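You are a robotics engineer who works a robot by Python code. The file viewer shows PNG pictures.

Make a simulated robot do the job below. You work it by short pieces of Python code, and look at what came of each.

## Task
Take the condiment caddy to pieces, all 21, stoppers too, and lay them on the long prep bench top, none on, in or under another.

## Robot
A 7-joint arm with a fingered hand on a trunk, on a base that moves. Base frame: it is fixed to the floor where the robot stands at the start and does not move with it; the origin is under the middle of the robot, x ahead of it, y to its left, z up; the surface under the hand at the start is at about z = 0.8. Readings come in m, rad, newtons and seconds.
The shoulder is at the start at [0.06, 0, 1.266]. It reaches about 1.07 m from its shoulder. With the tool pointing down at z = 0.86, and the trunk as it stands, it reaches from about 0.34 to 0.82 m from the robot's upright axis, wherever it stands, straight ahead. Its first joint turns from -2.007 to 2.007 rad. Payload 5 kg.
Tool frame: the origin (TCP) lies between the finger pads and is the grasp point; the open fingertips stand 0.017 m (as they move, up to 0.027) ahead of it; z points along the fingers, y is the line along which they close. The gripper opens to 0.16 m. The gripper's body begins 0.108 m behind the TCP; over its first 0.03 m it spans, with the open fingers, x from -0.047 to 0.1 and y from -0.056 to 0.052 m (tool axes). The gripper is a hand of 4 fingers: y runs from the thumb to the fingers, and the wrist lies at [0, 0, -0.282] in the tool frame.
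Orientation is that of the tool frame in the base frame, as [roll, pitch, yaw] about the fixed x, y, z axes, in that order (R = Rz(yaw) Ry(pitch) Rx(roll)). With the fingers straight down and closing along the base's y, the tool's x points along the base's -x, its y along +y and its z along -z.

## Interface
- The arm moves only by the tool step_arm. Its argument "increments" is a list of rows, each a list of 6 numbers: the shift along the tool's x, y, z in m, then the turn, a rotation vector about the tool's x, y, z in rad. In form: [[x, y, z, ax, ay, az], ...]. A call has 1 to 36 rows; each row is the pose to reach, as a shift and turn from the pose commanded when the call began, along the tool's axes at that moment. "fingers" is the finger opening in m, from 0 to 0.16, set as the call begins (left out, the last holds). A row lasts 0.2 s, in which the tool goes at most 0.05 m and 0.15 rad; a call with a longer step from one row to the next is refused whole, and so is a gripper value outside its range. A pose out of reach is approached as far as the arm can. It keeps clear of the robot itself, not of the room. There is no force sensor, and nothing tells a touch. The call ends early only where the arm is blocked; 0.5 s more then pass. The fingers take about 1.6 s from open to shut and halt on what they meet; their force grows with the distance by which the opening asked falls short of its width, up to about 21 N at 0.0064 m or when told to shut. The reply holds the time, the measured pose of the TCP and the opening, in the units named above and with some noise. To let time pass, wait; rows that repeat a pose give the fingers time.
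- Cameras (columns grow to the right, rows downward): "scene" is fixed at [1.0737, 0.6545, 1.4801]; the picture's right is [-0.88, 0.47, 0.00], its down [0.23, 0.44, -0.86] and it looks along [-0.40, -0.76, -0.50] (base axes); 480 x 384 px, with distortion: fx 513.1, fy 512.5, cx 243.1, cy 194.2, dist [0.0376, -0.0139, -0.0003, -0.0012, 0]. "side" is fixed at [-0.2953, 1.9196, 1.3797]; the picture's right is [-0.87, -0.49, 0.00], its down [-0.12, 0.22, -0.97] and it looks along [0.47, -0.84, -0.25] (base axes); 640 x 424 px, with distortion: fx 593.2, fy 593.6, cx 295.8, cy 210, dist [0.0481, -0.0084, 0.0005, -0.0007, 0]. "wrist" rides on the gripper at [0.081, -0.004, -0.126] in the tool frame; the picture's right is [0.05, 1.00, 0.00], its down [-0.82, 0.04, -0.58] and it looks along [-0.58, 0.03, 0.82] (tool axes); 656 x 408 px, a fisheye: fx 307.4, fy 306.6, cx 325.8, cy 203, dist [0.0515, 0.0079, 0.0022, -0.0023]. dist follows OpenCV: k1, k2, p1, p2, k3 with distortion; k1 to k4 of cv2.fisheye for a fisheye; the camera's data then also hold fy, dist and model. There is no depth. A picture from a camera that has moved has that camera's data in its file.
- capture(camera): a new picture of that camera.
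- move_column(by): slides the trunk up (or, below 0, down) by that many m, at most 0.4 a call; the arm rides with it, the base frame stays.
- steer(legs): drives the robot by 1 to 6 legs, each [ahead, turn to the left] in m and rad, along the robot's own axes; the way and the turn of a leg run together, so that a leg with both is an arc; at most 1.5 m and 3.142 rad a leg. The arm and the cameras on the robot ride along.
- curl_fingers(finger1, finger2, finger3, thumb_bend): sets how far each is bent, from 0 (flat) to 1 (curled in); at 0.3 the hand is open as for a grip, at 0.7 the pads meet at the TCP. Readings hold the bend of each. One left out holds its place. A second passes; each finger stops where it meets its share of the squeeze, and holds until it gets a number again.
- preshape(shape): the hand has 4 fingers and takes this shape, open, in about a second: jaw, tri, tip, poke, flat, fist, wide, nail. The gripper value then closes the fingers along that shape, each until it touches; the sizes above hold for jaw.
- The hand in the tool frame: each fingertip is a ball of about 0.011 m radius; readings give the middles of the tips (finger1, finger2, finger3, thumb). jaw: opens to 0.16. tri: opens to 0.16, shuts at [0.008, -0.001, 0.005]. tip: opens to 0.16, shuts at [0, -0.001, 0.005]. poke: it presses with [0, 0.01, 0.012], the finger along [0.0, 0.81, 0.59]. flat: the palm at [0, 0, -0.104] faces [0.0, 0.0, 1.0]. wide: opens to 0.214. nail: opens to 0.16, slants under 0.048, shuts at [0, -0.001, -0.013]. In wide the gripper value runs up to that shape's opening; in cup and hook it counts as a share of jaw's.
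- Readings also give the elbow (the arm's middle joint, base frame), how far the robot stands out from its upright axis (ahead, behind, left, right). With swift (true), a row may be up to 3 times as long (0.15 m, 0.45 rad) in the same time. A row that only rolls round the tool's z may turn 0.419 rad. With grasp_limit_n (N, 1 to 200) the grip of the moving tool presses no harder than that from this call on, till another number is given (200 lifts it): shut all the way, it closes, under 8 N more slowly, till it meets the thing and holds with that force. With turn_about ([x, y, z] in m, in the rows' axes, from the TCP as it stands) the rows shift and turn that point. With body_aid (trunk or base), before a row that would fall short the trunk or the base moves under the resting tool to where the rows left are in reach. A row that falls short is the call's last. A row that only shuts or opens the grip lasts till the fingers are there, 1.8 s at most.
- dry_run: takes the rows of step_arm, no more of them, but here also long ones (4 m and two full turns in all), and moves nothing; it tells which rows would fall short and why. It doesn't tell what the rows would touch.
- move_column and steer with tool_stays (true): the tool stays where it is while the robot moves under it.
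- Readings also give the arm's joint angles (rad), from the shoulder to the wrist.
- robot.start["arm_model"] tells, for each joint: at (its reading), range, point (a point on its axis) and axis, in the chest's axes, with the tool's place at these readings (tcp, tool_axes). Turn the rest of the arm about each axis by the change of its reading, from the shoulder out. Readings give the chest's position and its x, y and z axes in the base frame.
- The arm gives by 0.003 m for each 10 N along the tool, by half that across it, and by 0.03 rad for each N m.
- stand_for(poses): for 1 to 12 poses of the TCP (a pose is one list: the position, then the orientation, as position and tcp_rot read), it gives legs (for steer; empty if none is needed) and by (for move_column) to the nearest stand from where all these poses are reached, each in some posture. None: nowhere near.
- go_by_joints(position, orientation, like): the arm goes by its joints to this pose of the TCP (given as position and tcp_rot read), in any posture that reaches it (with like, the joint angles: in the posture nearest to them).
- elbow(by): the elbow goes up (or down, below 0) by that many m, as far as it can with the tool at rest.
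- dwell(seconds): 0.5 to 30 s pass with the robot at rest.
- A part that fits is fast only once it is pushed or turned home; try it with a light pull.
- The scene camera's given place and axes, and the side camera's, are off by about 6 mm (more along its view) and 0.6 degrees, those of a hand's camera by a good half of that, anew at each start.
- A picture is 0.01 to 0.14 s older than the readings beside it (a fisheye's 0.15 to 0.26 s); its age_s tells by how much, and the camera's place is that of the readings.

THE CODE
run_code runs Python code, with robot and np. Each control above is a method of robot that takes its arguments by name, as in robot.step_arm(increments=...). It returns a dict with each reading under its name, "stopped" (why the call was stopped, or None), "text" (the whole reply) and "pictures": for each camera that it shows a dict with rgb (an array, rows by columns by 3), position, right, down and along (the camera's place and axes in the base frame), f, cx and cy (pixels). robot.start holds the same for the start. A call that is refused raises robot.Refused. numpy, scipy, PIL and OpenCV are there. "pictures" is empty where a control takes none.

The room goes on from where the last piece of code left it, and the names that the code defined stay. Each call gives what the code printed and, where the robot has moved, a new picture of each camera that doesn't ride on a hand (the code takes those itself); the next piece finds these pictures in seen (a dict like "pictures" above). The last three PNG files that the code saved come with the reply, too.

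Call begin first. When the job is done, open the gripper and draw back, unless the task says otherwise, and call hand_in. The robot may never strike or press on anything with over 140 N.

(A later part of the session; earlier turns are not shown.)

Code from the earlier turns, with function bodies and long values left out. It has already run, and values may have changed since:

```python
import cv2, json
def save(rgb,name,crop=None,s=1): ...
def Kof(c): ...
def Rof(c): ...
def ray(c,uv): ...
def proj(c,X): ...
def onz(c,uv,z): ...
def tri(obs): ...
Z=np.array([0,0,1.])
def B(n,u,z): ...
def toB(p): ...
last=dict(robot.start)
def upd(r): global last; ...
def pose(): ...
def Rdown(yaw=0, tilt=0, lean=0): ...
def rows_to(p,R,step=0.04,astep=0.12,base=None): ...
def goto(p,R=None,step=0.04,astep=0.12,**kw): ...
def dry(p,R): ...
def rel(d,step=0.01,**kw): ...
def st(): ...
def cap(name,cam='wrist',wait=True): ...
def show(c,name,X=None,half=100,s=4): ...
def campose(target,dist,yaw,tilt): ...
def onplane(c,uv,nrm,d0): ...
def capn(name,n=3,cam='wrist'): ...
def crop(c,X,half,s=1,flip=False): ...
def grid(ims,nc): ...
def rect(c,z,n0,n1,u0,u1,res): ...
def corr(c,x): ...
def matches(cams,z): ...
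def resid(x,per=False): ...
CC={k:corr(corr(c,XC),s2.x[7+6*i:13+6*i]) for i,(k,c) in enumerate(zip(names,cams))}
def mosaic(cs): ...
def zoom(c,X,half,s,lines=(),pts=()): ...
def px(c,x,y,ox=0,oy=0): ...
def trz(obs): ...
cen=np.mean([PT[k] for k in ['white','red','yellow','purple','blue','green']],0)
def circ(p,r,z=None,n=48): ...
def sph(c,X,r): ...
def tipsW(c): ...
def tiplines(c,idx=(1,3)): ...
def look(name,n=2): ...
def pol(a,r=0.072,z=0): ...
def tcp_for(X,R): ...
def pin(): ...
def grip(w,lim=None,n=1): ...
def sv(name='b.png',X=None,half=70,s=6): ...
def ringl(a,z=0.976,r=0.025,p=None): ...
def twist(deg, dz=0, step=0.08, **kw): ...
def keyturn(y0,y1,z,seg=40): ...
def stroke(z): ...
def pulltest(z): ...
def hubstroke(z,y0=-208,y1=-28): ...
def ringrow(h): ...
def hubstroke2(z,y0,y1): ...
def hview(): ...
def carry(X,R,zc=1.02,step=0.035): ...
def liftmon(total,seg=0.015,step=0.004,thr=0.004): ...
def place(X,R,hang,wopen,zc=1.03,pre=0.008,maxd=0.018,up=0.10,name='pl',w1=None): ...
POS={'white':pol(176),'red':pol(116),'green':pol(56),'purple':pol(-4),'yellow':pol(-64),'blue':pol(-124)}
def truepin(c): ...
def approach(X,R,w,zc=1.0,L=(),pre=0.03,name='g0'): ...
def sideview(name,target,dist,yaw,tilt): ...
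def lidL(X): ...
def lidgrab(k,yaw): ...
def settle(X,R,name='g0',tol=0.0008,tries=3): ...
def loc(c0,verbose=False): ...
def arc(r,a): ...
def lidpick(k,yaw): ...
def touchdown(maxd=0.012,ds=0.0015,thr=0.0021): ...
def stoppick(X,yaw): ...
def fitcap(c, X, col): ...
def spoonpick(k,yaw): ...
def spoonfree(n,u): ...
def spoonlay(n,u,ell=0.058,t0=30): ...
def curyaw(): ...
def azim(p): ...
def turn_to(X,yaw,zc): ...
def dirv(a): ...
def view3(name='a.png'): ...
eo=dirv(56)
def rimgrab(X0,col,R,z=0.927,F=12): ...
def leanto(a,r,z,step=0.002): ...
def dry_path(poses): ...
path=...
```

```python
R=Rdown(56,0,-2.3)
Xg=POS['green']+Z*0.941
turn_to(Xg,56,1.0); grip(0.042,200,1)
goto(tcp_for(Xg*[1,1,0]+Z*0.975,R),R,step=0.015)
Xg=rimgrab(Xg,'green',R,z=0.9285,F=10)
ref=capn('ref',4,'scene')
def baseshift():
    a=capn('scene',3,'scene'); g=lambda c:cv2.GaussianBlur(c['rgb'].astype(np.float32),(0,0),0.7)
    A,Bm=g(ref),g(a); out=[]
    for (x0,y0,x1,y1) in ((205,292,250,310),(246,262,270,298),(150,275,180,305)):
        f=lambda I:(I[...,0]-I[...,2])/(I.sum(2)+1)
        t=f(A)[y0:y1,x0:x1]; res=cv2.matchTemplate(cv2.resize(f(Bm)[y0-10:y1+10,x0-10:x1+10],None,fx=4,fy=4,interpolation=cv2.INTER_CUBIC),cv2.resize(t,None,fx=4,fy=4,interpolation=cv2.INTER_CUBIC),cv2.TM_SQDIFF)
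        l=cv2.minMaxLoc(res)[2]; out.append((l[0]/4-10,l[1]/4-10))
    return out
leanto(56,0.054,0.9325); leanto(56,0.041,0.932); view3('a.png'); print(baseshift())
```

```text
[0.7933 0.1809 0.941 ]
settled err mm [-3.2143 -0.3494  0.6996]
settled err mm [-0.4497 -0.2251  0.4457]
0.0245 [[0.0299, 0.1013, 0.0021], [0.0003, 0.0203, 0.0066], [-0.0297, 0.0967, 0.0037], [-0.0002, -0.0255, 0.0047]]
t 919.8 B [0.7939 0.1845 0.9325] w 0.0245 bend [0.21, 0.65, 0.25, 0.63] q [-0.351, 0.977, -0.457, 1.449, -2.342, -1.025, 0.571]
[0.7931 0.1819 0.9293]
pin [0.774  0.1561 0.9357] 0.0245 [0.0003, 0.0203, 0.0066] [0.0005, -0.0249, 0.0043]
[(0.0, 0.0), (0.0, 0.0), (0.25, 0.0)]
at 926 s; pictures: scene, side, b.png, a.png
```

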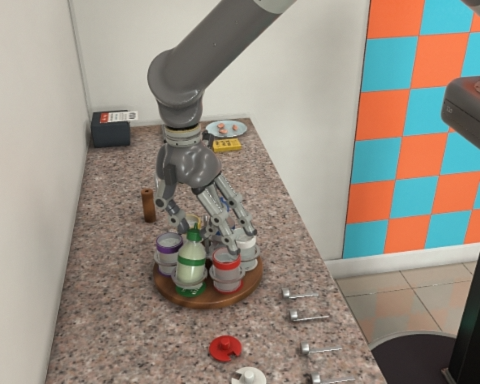

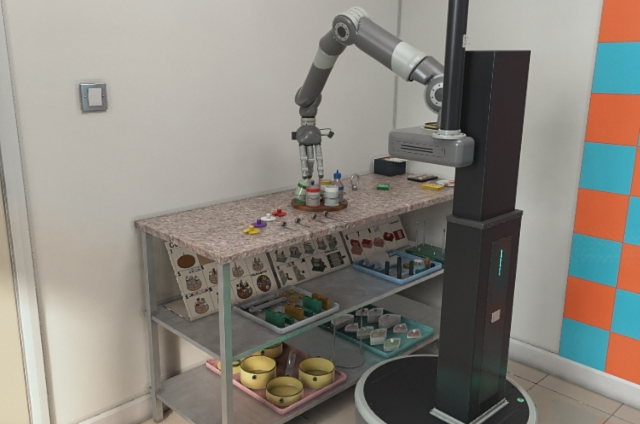

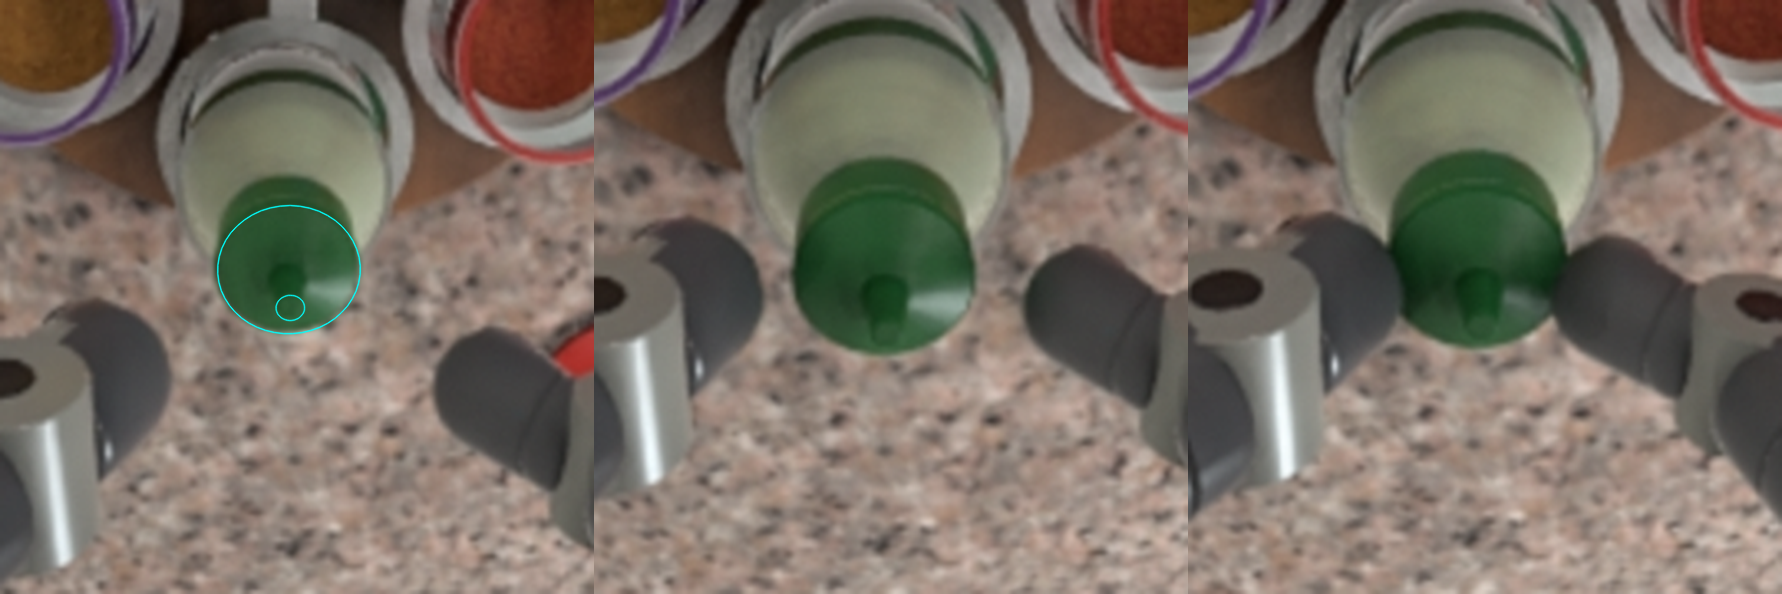

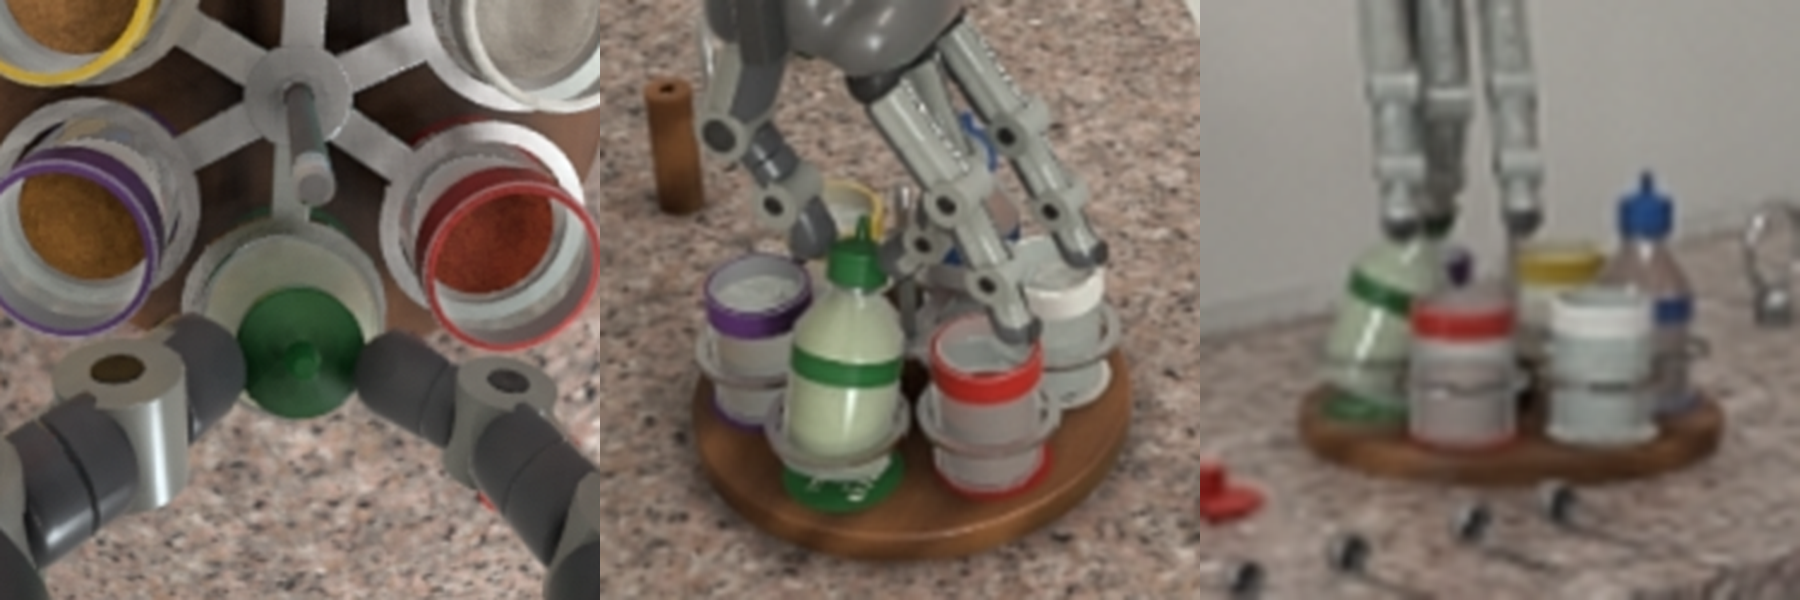

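```python
cmd=np.array([0.041,0.932])
def stepm(dr,dz,name=None,step=0.001):
    global cmd
    rel(eo*dr+Z*dz,step=step); cmd=cmd+[dr,dz]
    if name: view3(name)
    else: look('s0')
    t=truepin(CC['s0']); act=np.array([(t-cen)@eo,t[2]]); p=pin()
    print('cmd',cmd*1000,'act',act*1000,'read',np.array([(p-cen)@eo,p[2]])*1000,'w',last['gripper_width'],baseshift())
stepm(-0.004,0.004); stepm(-0.005,0.002); stepm(-0.004,0.001,'a.png'); stepm(-0.003,0.0005,'b.png')
```

```text
cmd [ 37. 936.] act [ 38.549 939.155] read [ 39.7997 938.0043] w 0.0245 [(0.0, 0.0), (0.0, 0.0), (0.5, 0.0)]
cmd [ 32. 938.] act [ 34.5472 939.8312] read [ 36.2432 939.1044] w 0.0245 [(0.0, 0.0), (0.0, 0.0), (0.75, 0.0)]
pin [0.7653 0.1448 0.9438] 0.0245 [0.0003, 0.0203, 0.0066] [0.0005, -0.0249, 0.0043]
cmd [ 28. 939.] act [ 30.1384 943.8278] read [ 32.4238 941.5043] w 0.0245 [(0.0, 0.0), (0.0, 0.0), (0.75, 0.0)]
pin [0.7661 0.1429 0.9441] 0.0245 [0.0003, 0.0203, 0.0066] [0.0005, -0.0249, 0.0043]
cmd [ 25.  939.5] act [ 29.0232 944.1334] read [ 30.0026 942.7043] w 0.0245 [(0.0, 0.0), (0.0, 0.0), (0.75, 0.0)]
at 933 s; pictures: scene, side, a.png, b.png
```

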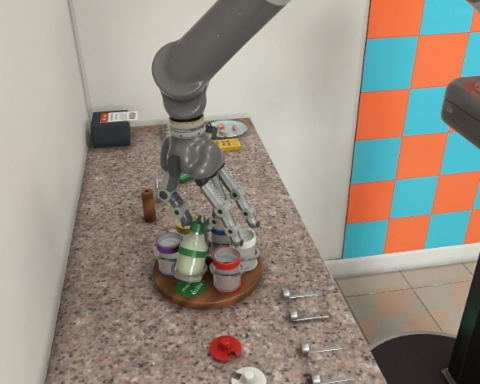

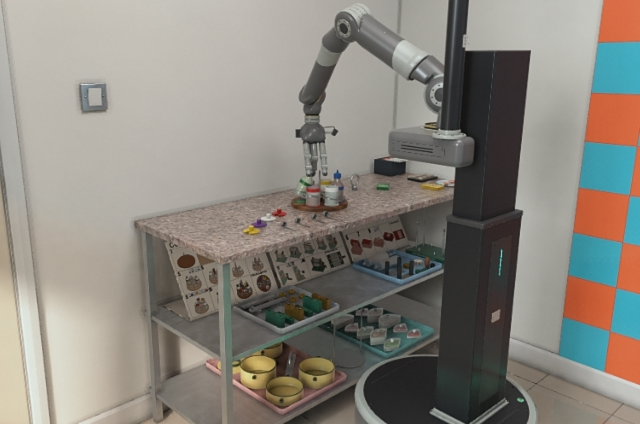

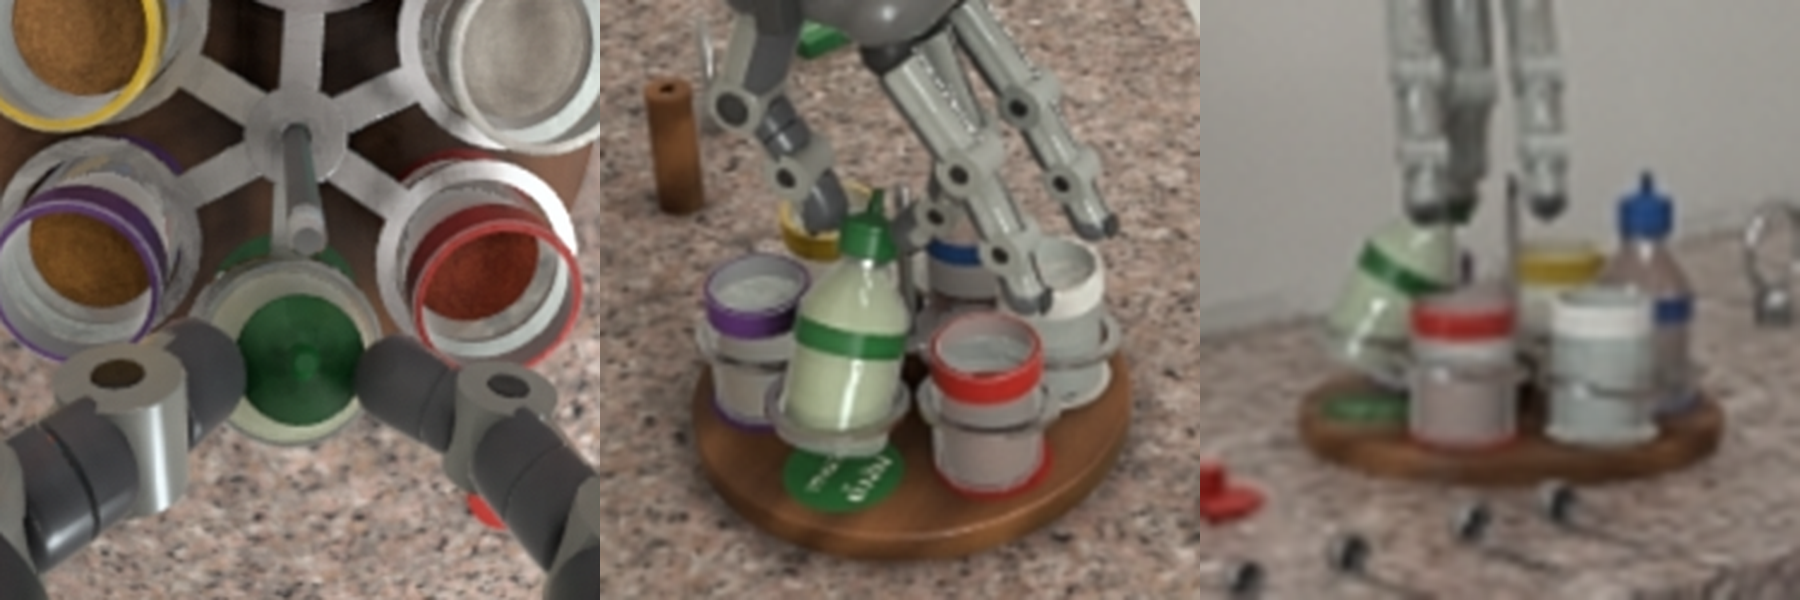

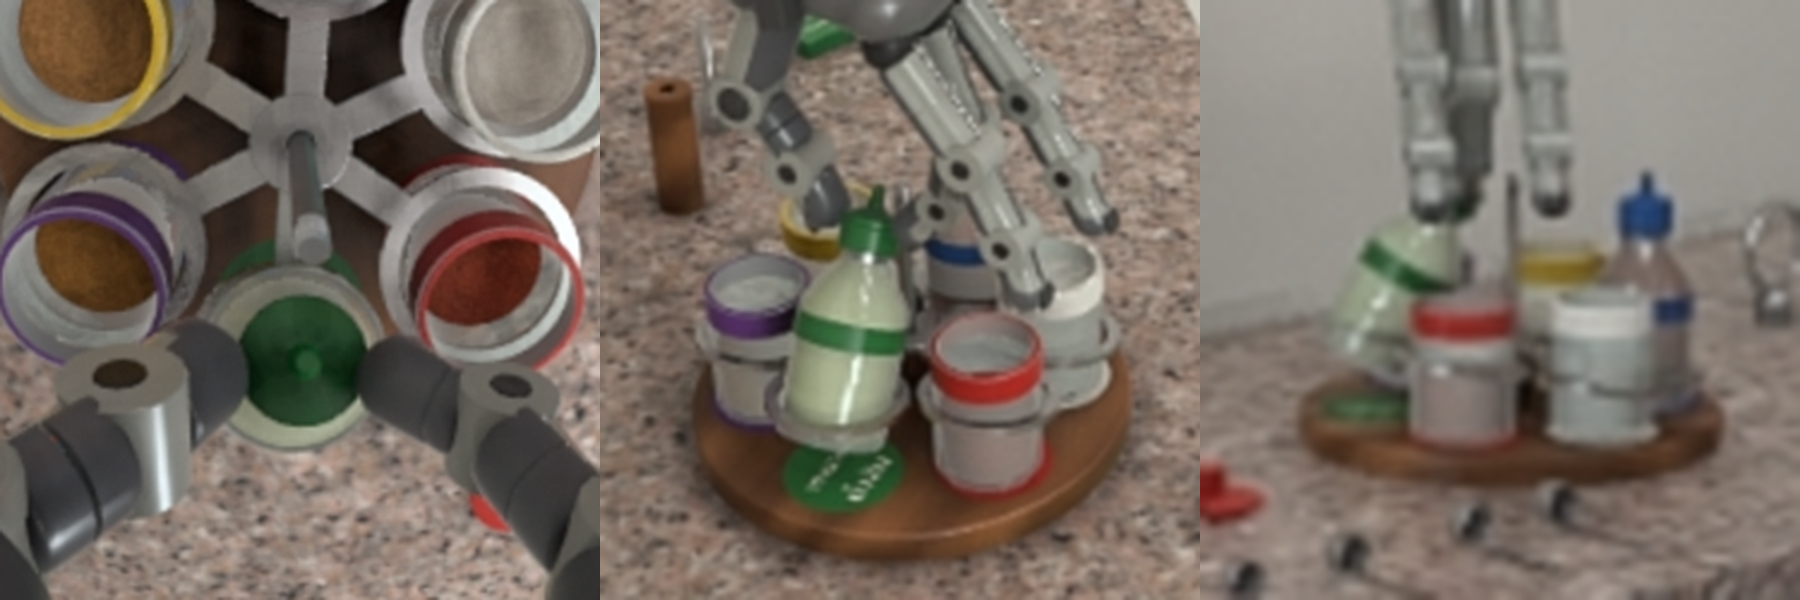

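```python
stepm(-0.003,0.001); stepm(-0.003,0.001,'a.png'); stepm(-0.003,0.001,'b.png')
```

```text
cmd [ 22.  940.5] act [ 25.987  945.5928] read [ 27.1613 944.0039] w 0.0245 [(0.0, 0.0), (0.0, 0.0), (0.75, 0.0)]
pin [0.7625 0.1385 0.945 ] 0.0237 [0.0003, 0.0203, 0.0066] [0.0005, -0.0249, 0.0043]
cmd [ 19.  941.5] act [ 23.3868 944.9533] read [ 24.6532 944.6039] w 0.0237 [(0.0, 0.0), (0.0, 0.0), (0.5, -0.25)]
pin [0.7614 0.1352 0.946 ] 0.0237 [0.0003, 0.0203, 0.0066] [0.0005, -0.0249, 0.0043]
cmd [ 16.  942.5] act [ 20.0129 945.9753] read [ 21.0849 944.9039] w 0.0237 [(0.0, 0.0), (0.0, 0.0), (0.5, -0.25)]
at 938 s; pictures: scene, side, a.png, b.png
```

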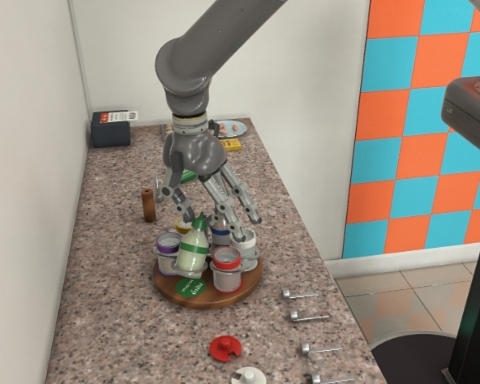

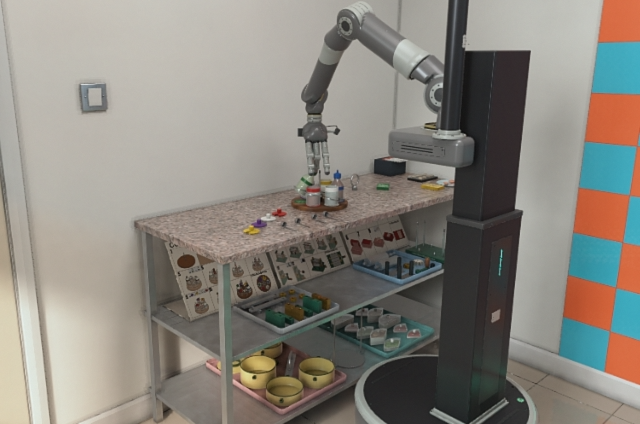

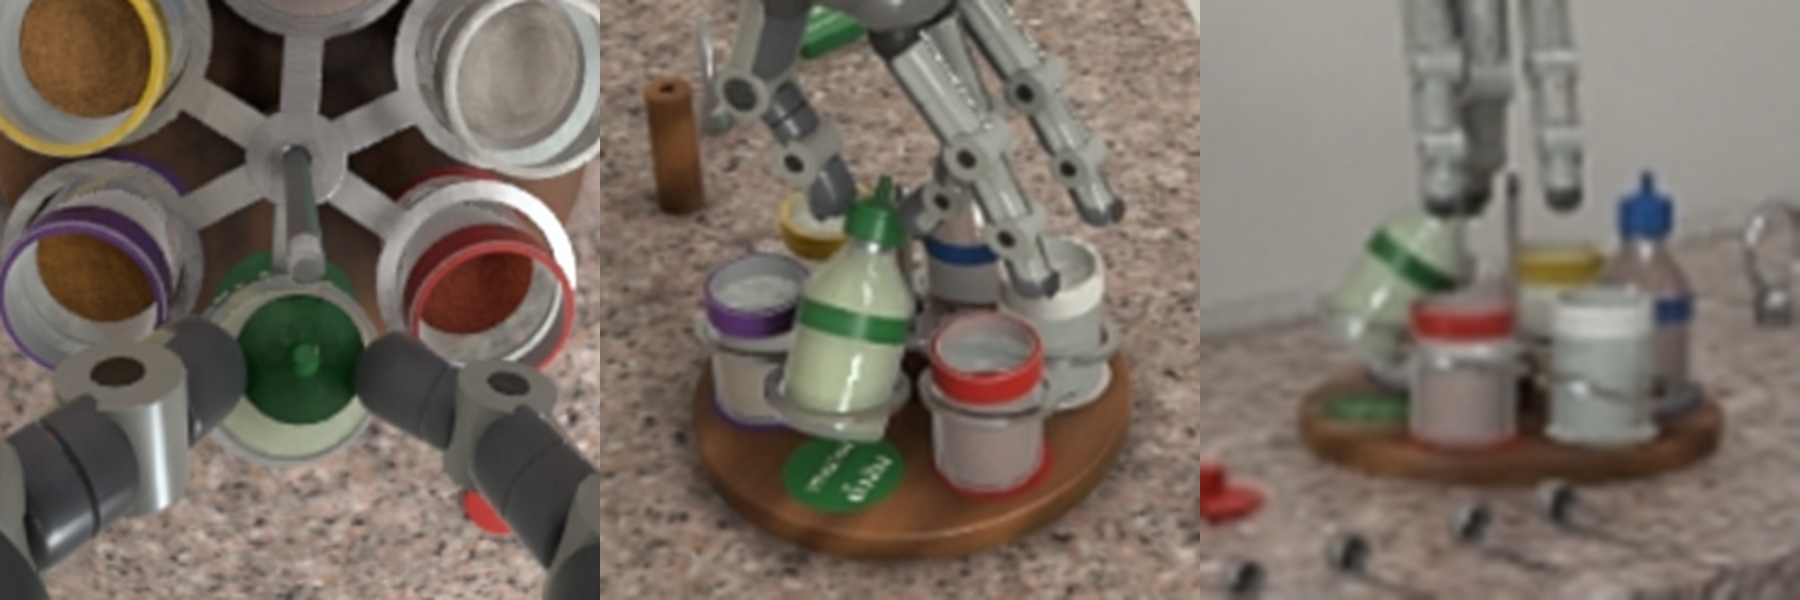

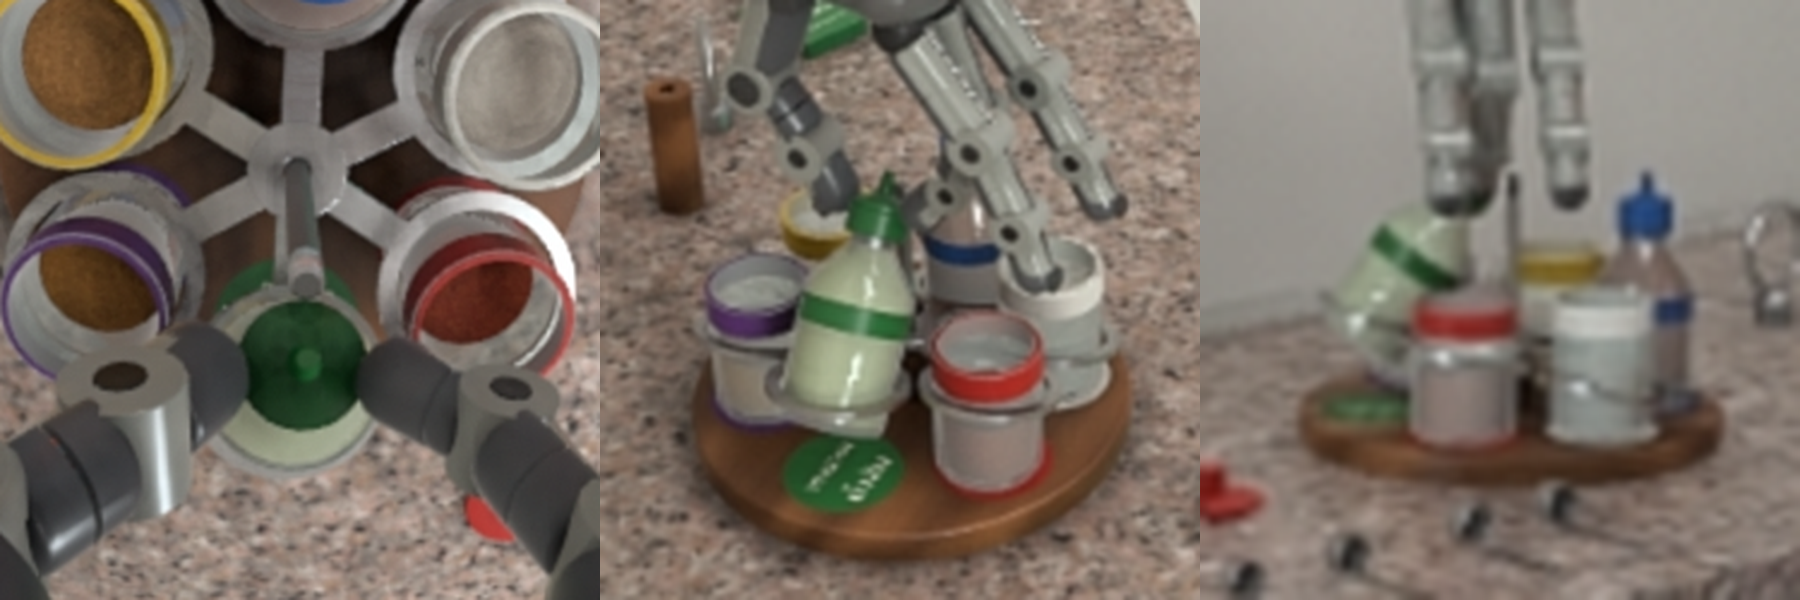

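```python
stepm(-0.002,0.001); stepm(-0.002,0.0015,'a.png'); sv(X=cen+Z*0.88,half=70,s=6)
```

```text
cmd [ 14.  943.5] act [ 18.6331 947.3622] read [ 19.5493 945.7039] w 0.024 [(-0.25, 0.0), (0.0, 0.0), (0.25, -0.5)]
pin [0.7585 0.1322 0.9479] 0.0239 [0.0003, 0.0203, 0.0066] [0.0005, -0.0249, 0.0043]
cmd [ 12. 945.] act [ 15.9076 947.9386] read [ 18.1903 946.7039] w 0.0239 [(-0.25, 0.0), (0.0, 0.0), (0.25, -0.5)]
at 941 s; pictures: scene, side, a.png, b.png
```

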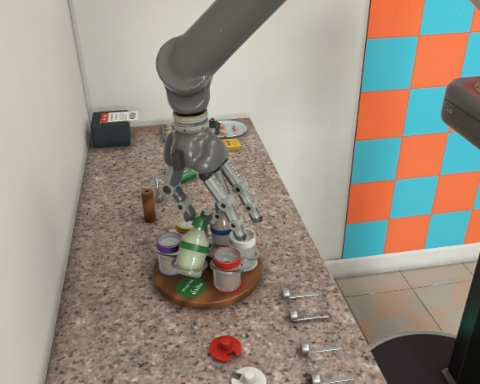

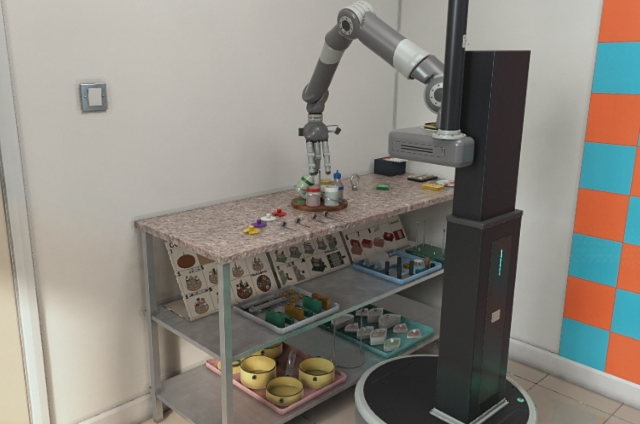

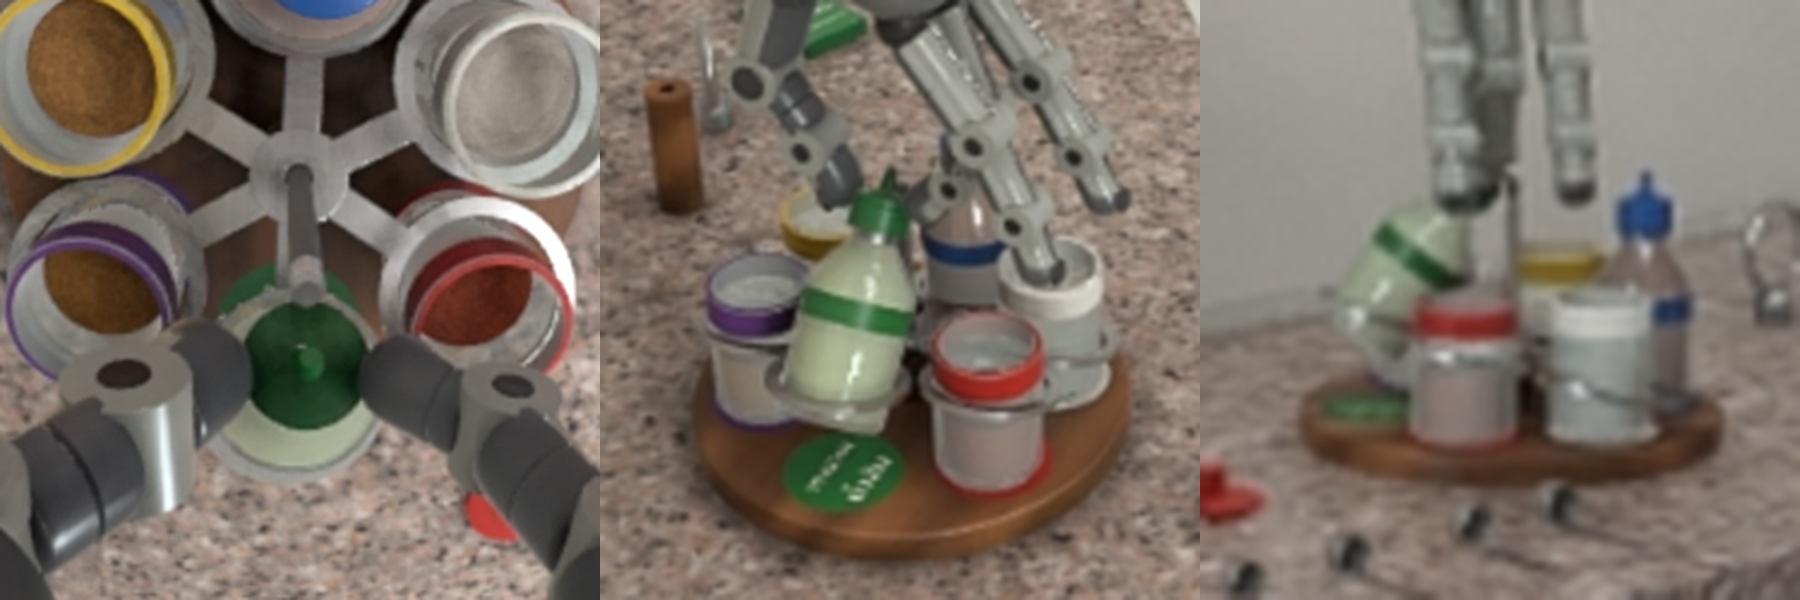

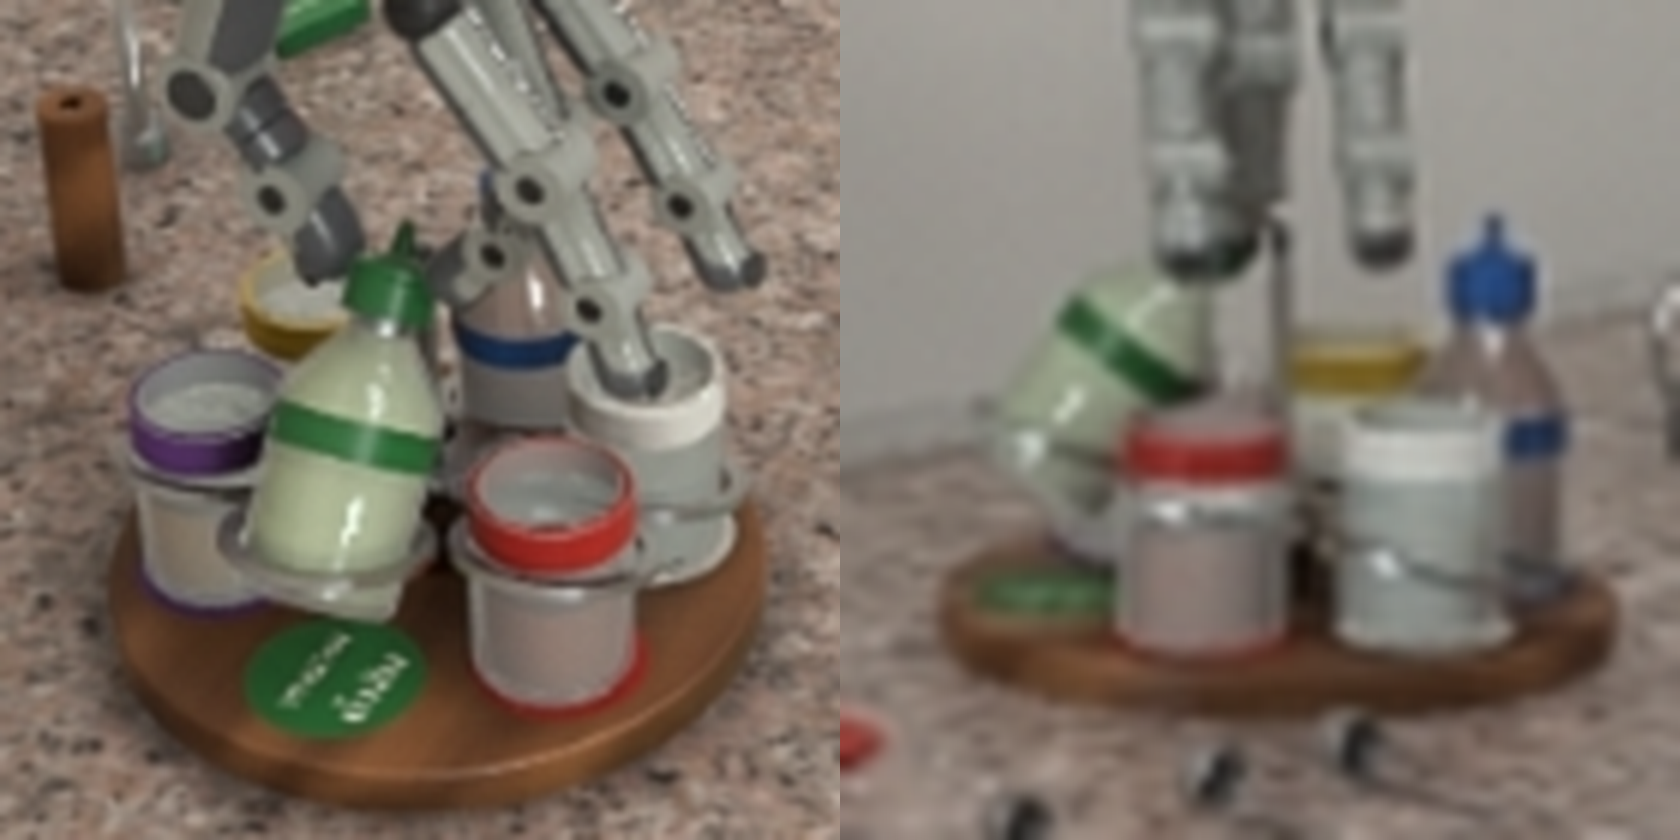

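```python
st()
print([k for k in robot.start.keys()])
print(robot.start['text'])
```

```text
t 940.7 B [0.7601 0.1339 0.9517] w 0.0239 bend [0.21, 0.65, 0.27, 0.64] q [-0.298, 0.871, -0.464, 1.604, -2.37, -0.963, 0.447]
['stopped', 'text', 'time', 'position', 'tcp_rot', 'gripper_width', 'shape', 'bend', 'fingertips', 'joint angles', 'elbow', 'trunk travel left (down, up)', 'robot x, y, heading', 'stands out', 'chest position', 'chest axes', 'pictures', 'arm_model']
time: 0.0
position: [0.5198, -0.3535, 1.1565]
tcp_rot: [3.142, -0.001, -3.141]
gripper_width: 0.1601
shape: jaw
bend: [0.3, 0.3, 0.3, 0.3]
fingertips: [[0.0302, 0.0901, 0.0073], [-0.0002, 0.0905, 0.0076], [-0.0306, 0.0899, 0.0072], [0.0003, -0.0916, 0.004]]
joint angles: [0.653, 0.485, -0.003, 1.58, -0.351, 1.267, -2.58]
elbow: [0.2315, -0.131, 1.5899]
trunk travel left (down, up): [-0.875, 0.115]
robot x, y, heading: [-0.0023, -0.0006, 0.003]
stands out: [0.586, 0.302, 0.345, 0.462]
chest position: [0.0001, -0.0004, 1.2659]
chest axes: [[1.0, 0.0, 0.0], [0.0, 1.0, 0.0001], [0.0, -0.0001, 1.0]]
at 941 s; pictures: none, as the robot has not moved
```

```python
view3('a.png')
c=CC['s0']; save(c['rgb'],'b.png')
s_=capn('scene',2,'scene'); d_=capn('side',2,'side')
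save(np.hstack([cv2.resize(s_['rgb'],None,fx=1.6,fy=1.6)[:614],cv2.resize(d_['rgb'],None,fx=1.45,fy=1.45)[:614]]),'c.png')
```

```text
pin [0.7585 0.1321 0.948 ] 0.0239 [0.0003, 0.0203, 0.0066] [0.0005, -0.0249, 0.0043]
at 941 s; pictures: scene, side, a.png, b.png, c.png
```

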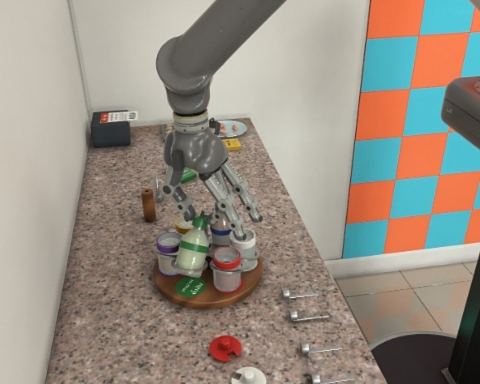

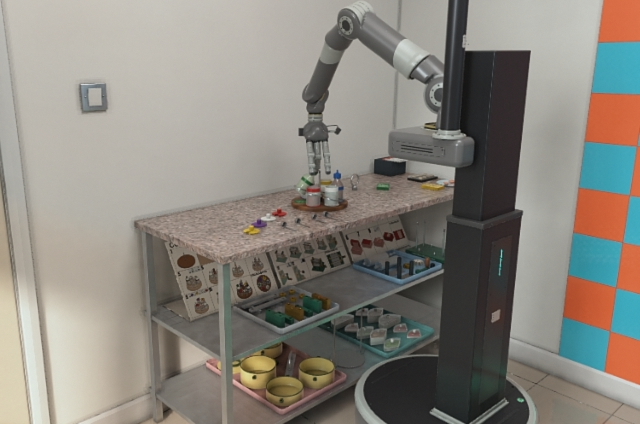

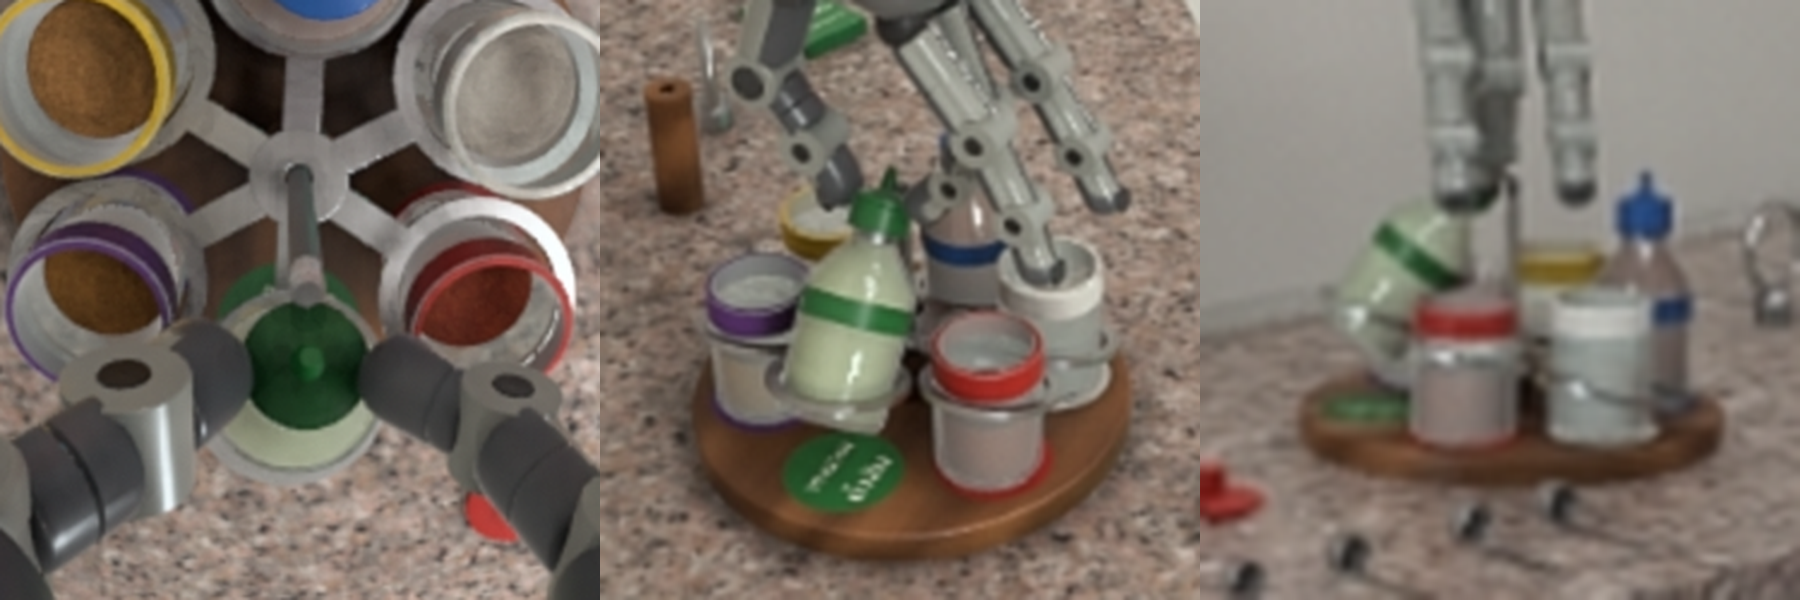

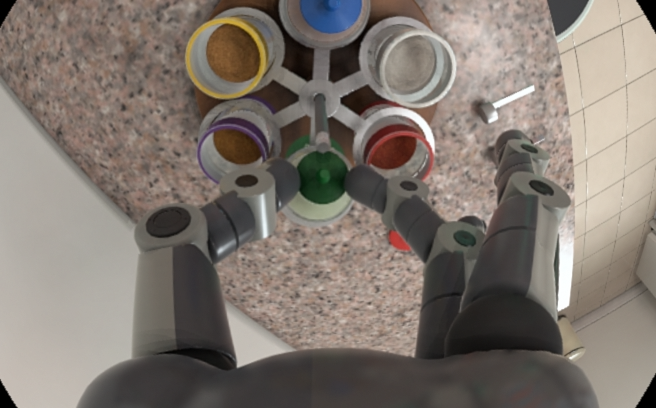

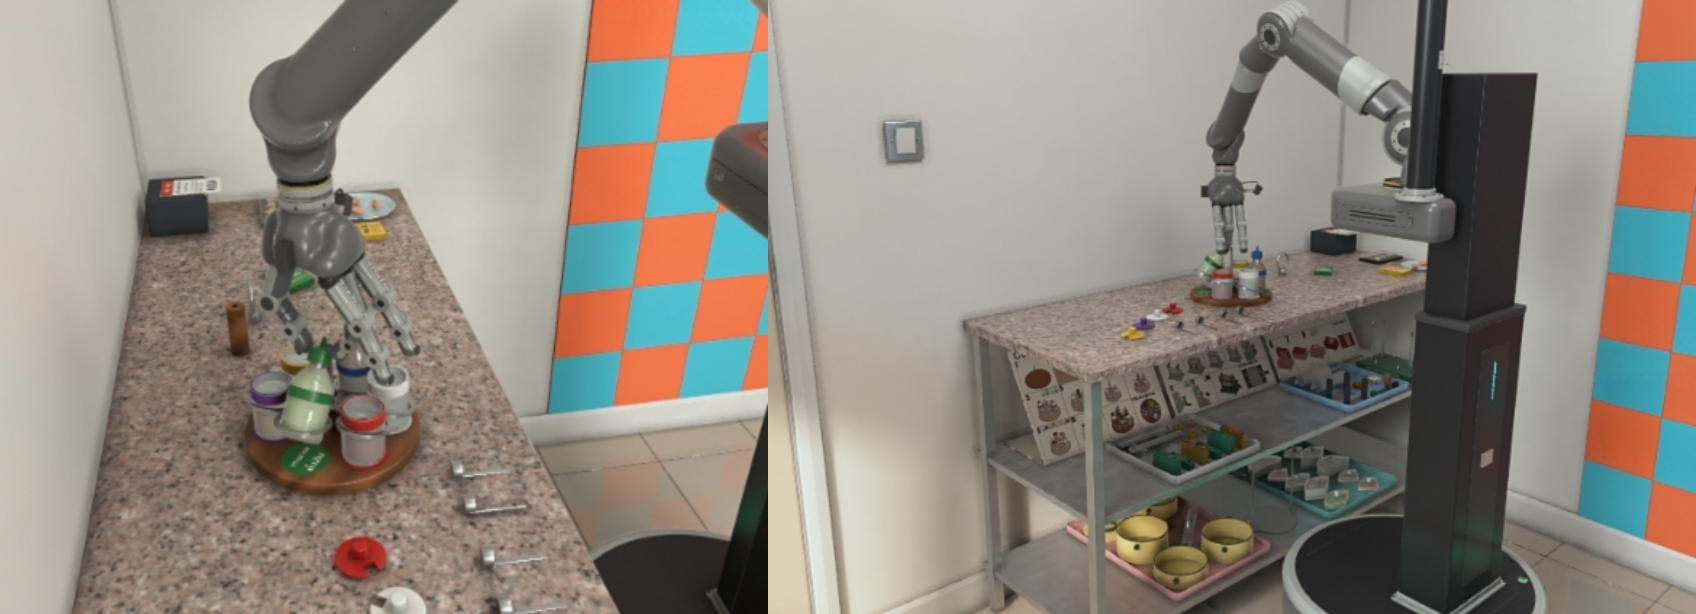

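```python
leanto(56,0.027,0.940); leanto(56,0.042,0.934); view3('a.png')
leanto(56,0.058,0.934); leanto(56,0.072,0.933); view3('b.png')
```

```text
pin [0.7735 0.1523 0.9343] 0.0244 [0.0, 0.0223, 0.0059] [0.0005, -0.0249, 0.0043]
pin [0.7903 0.1768 0.933 ] 0.0244 [0.0, 0.0223, 0.0059] [0.0005, -0.0249, 0.0043]
at 953 s; pictures: scene, side, a.png, b.png
```

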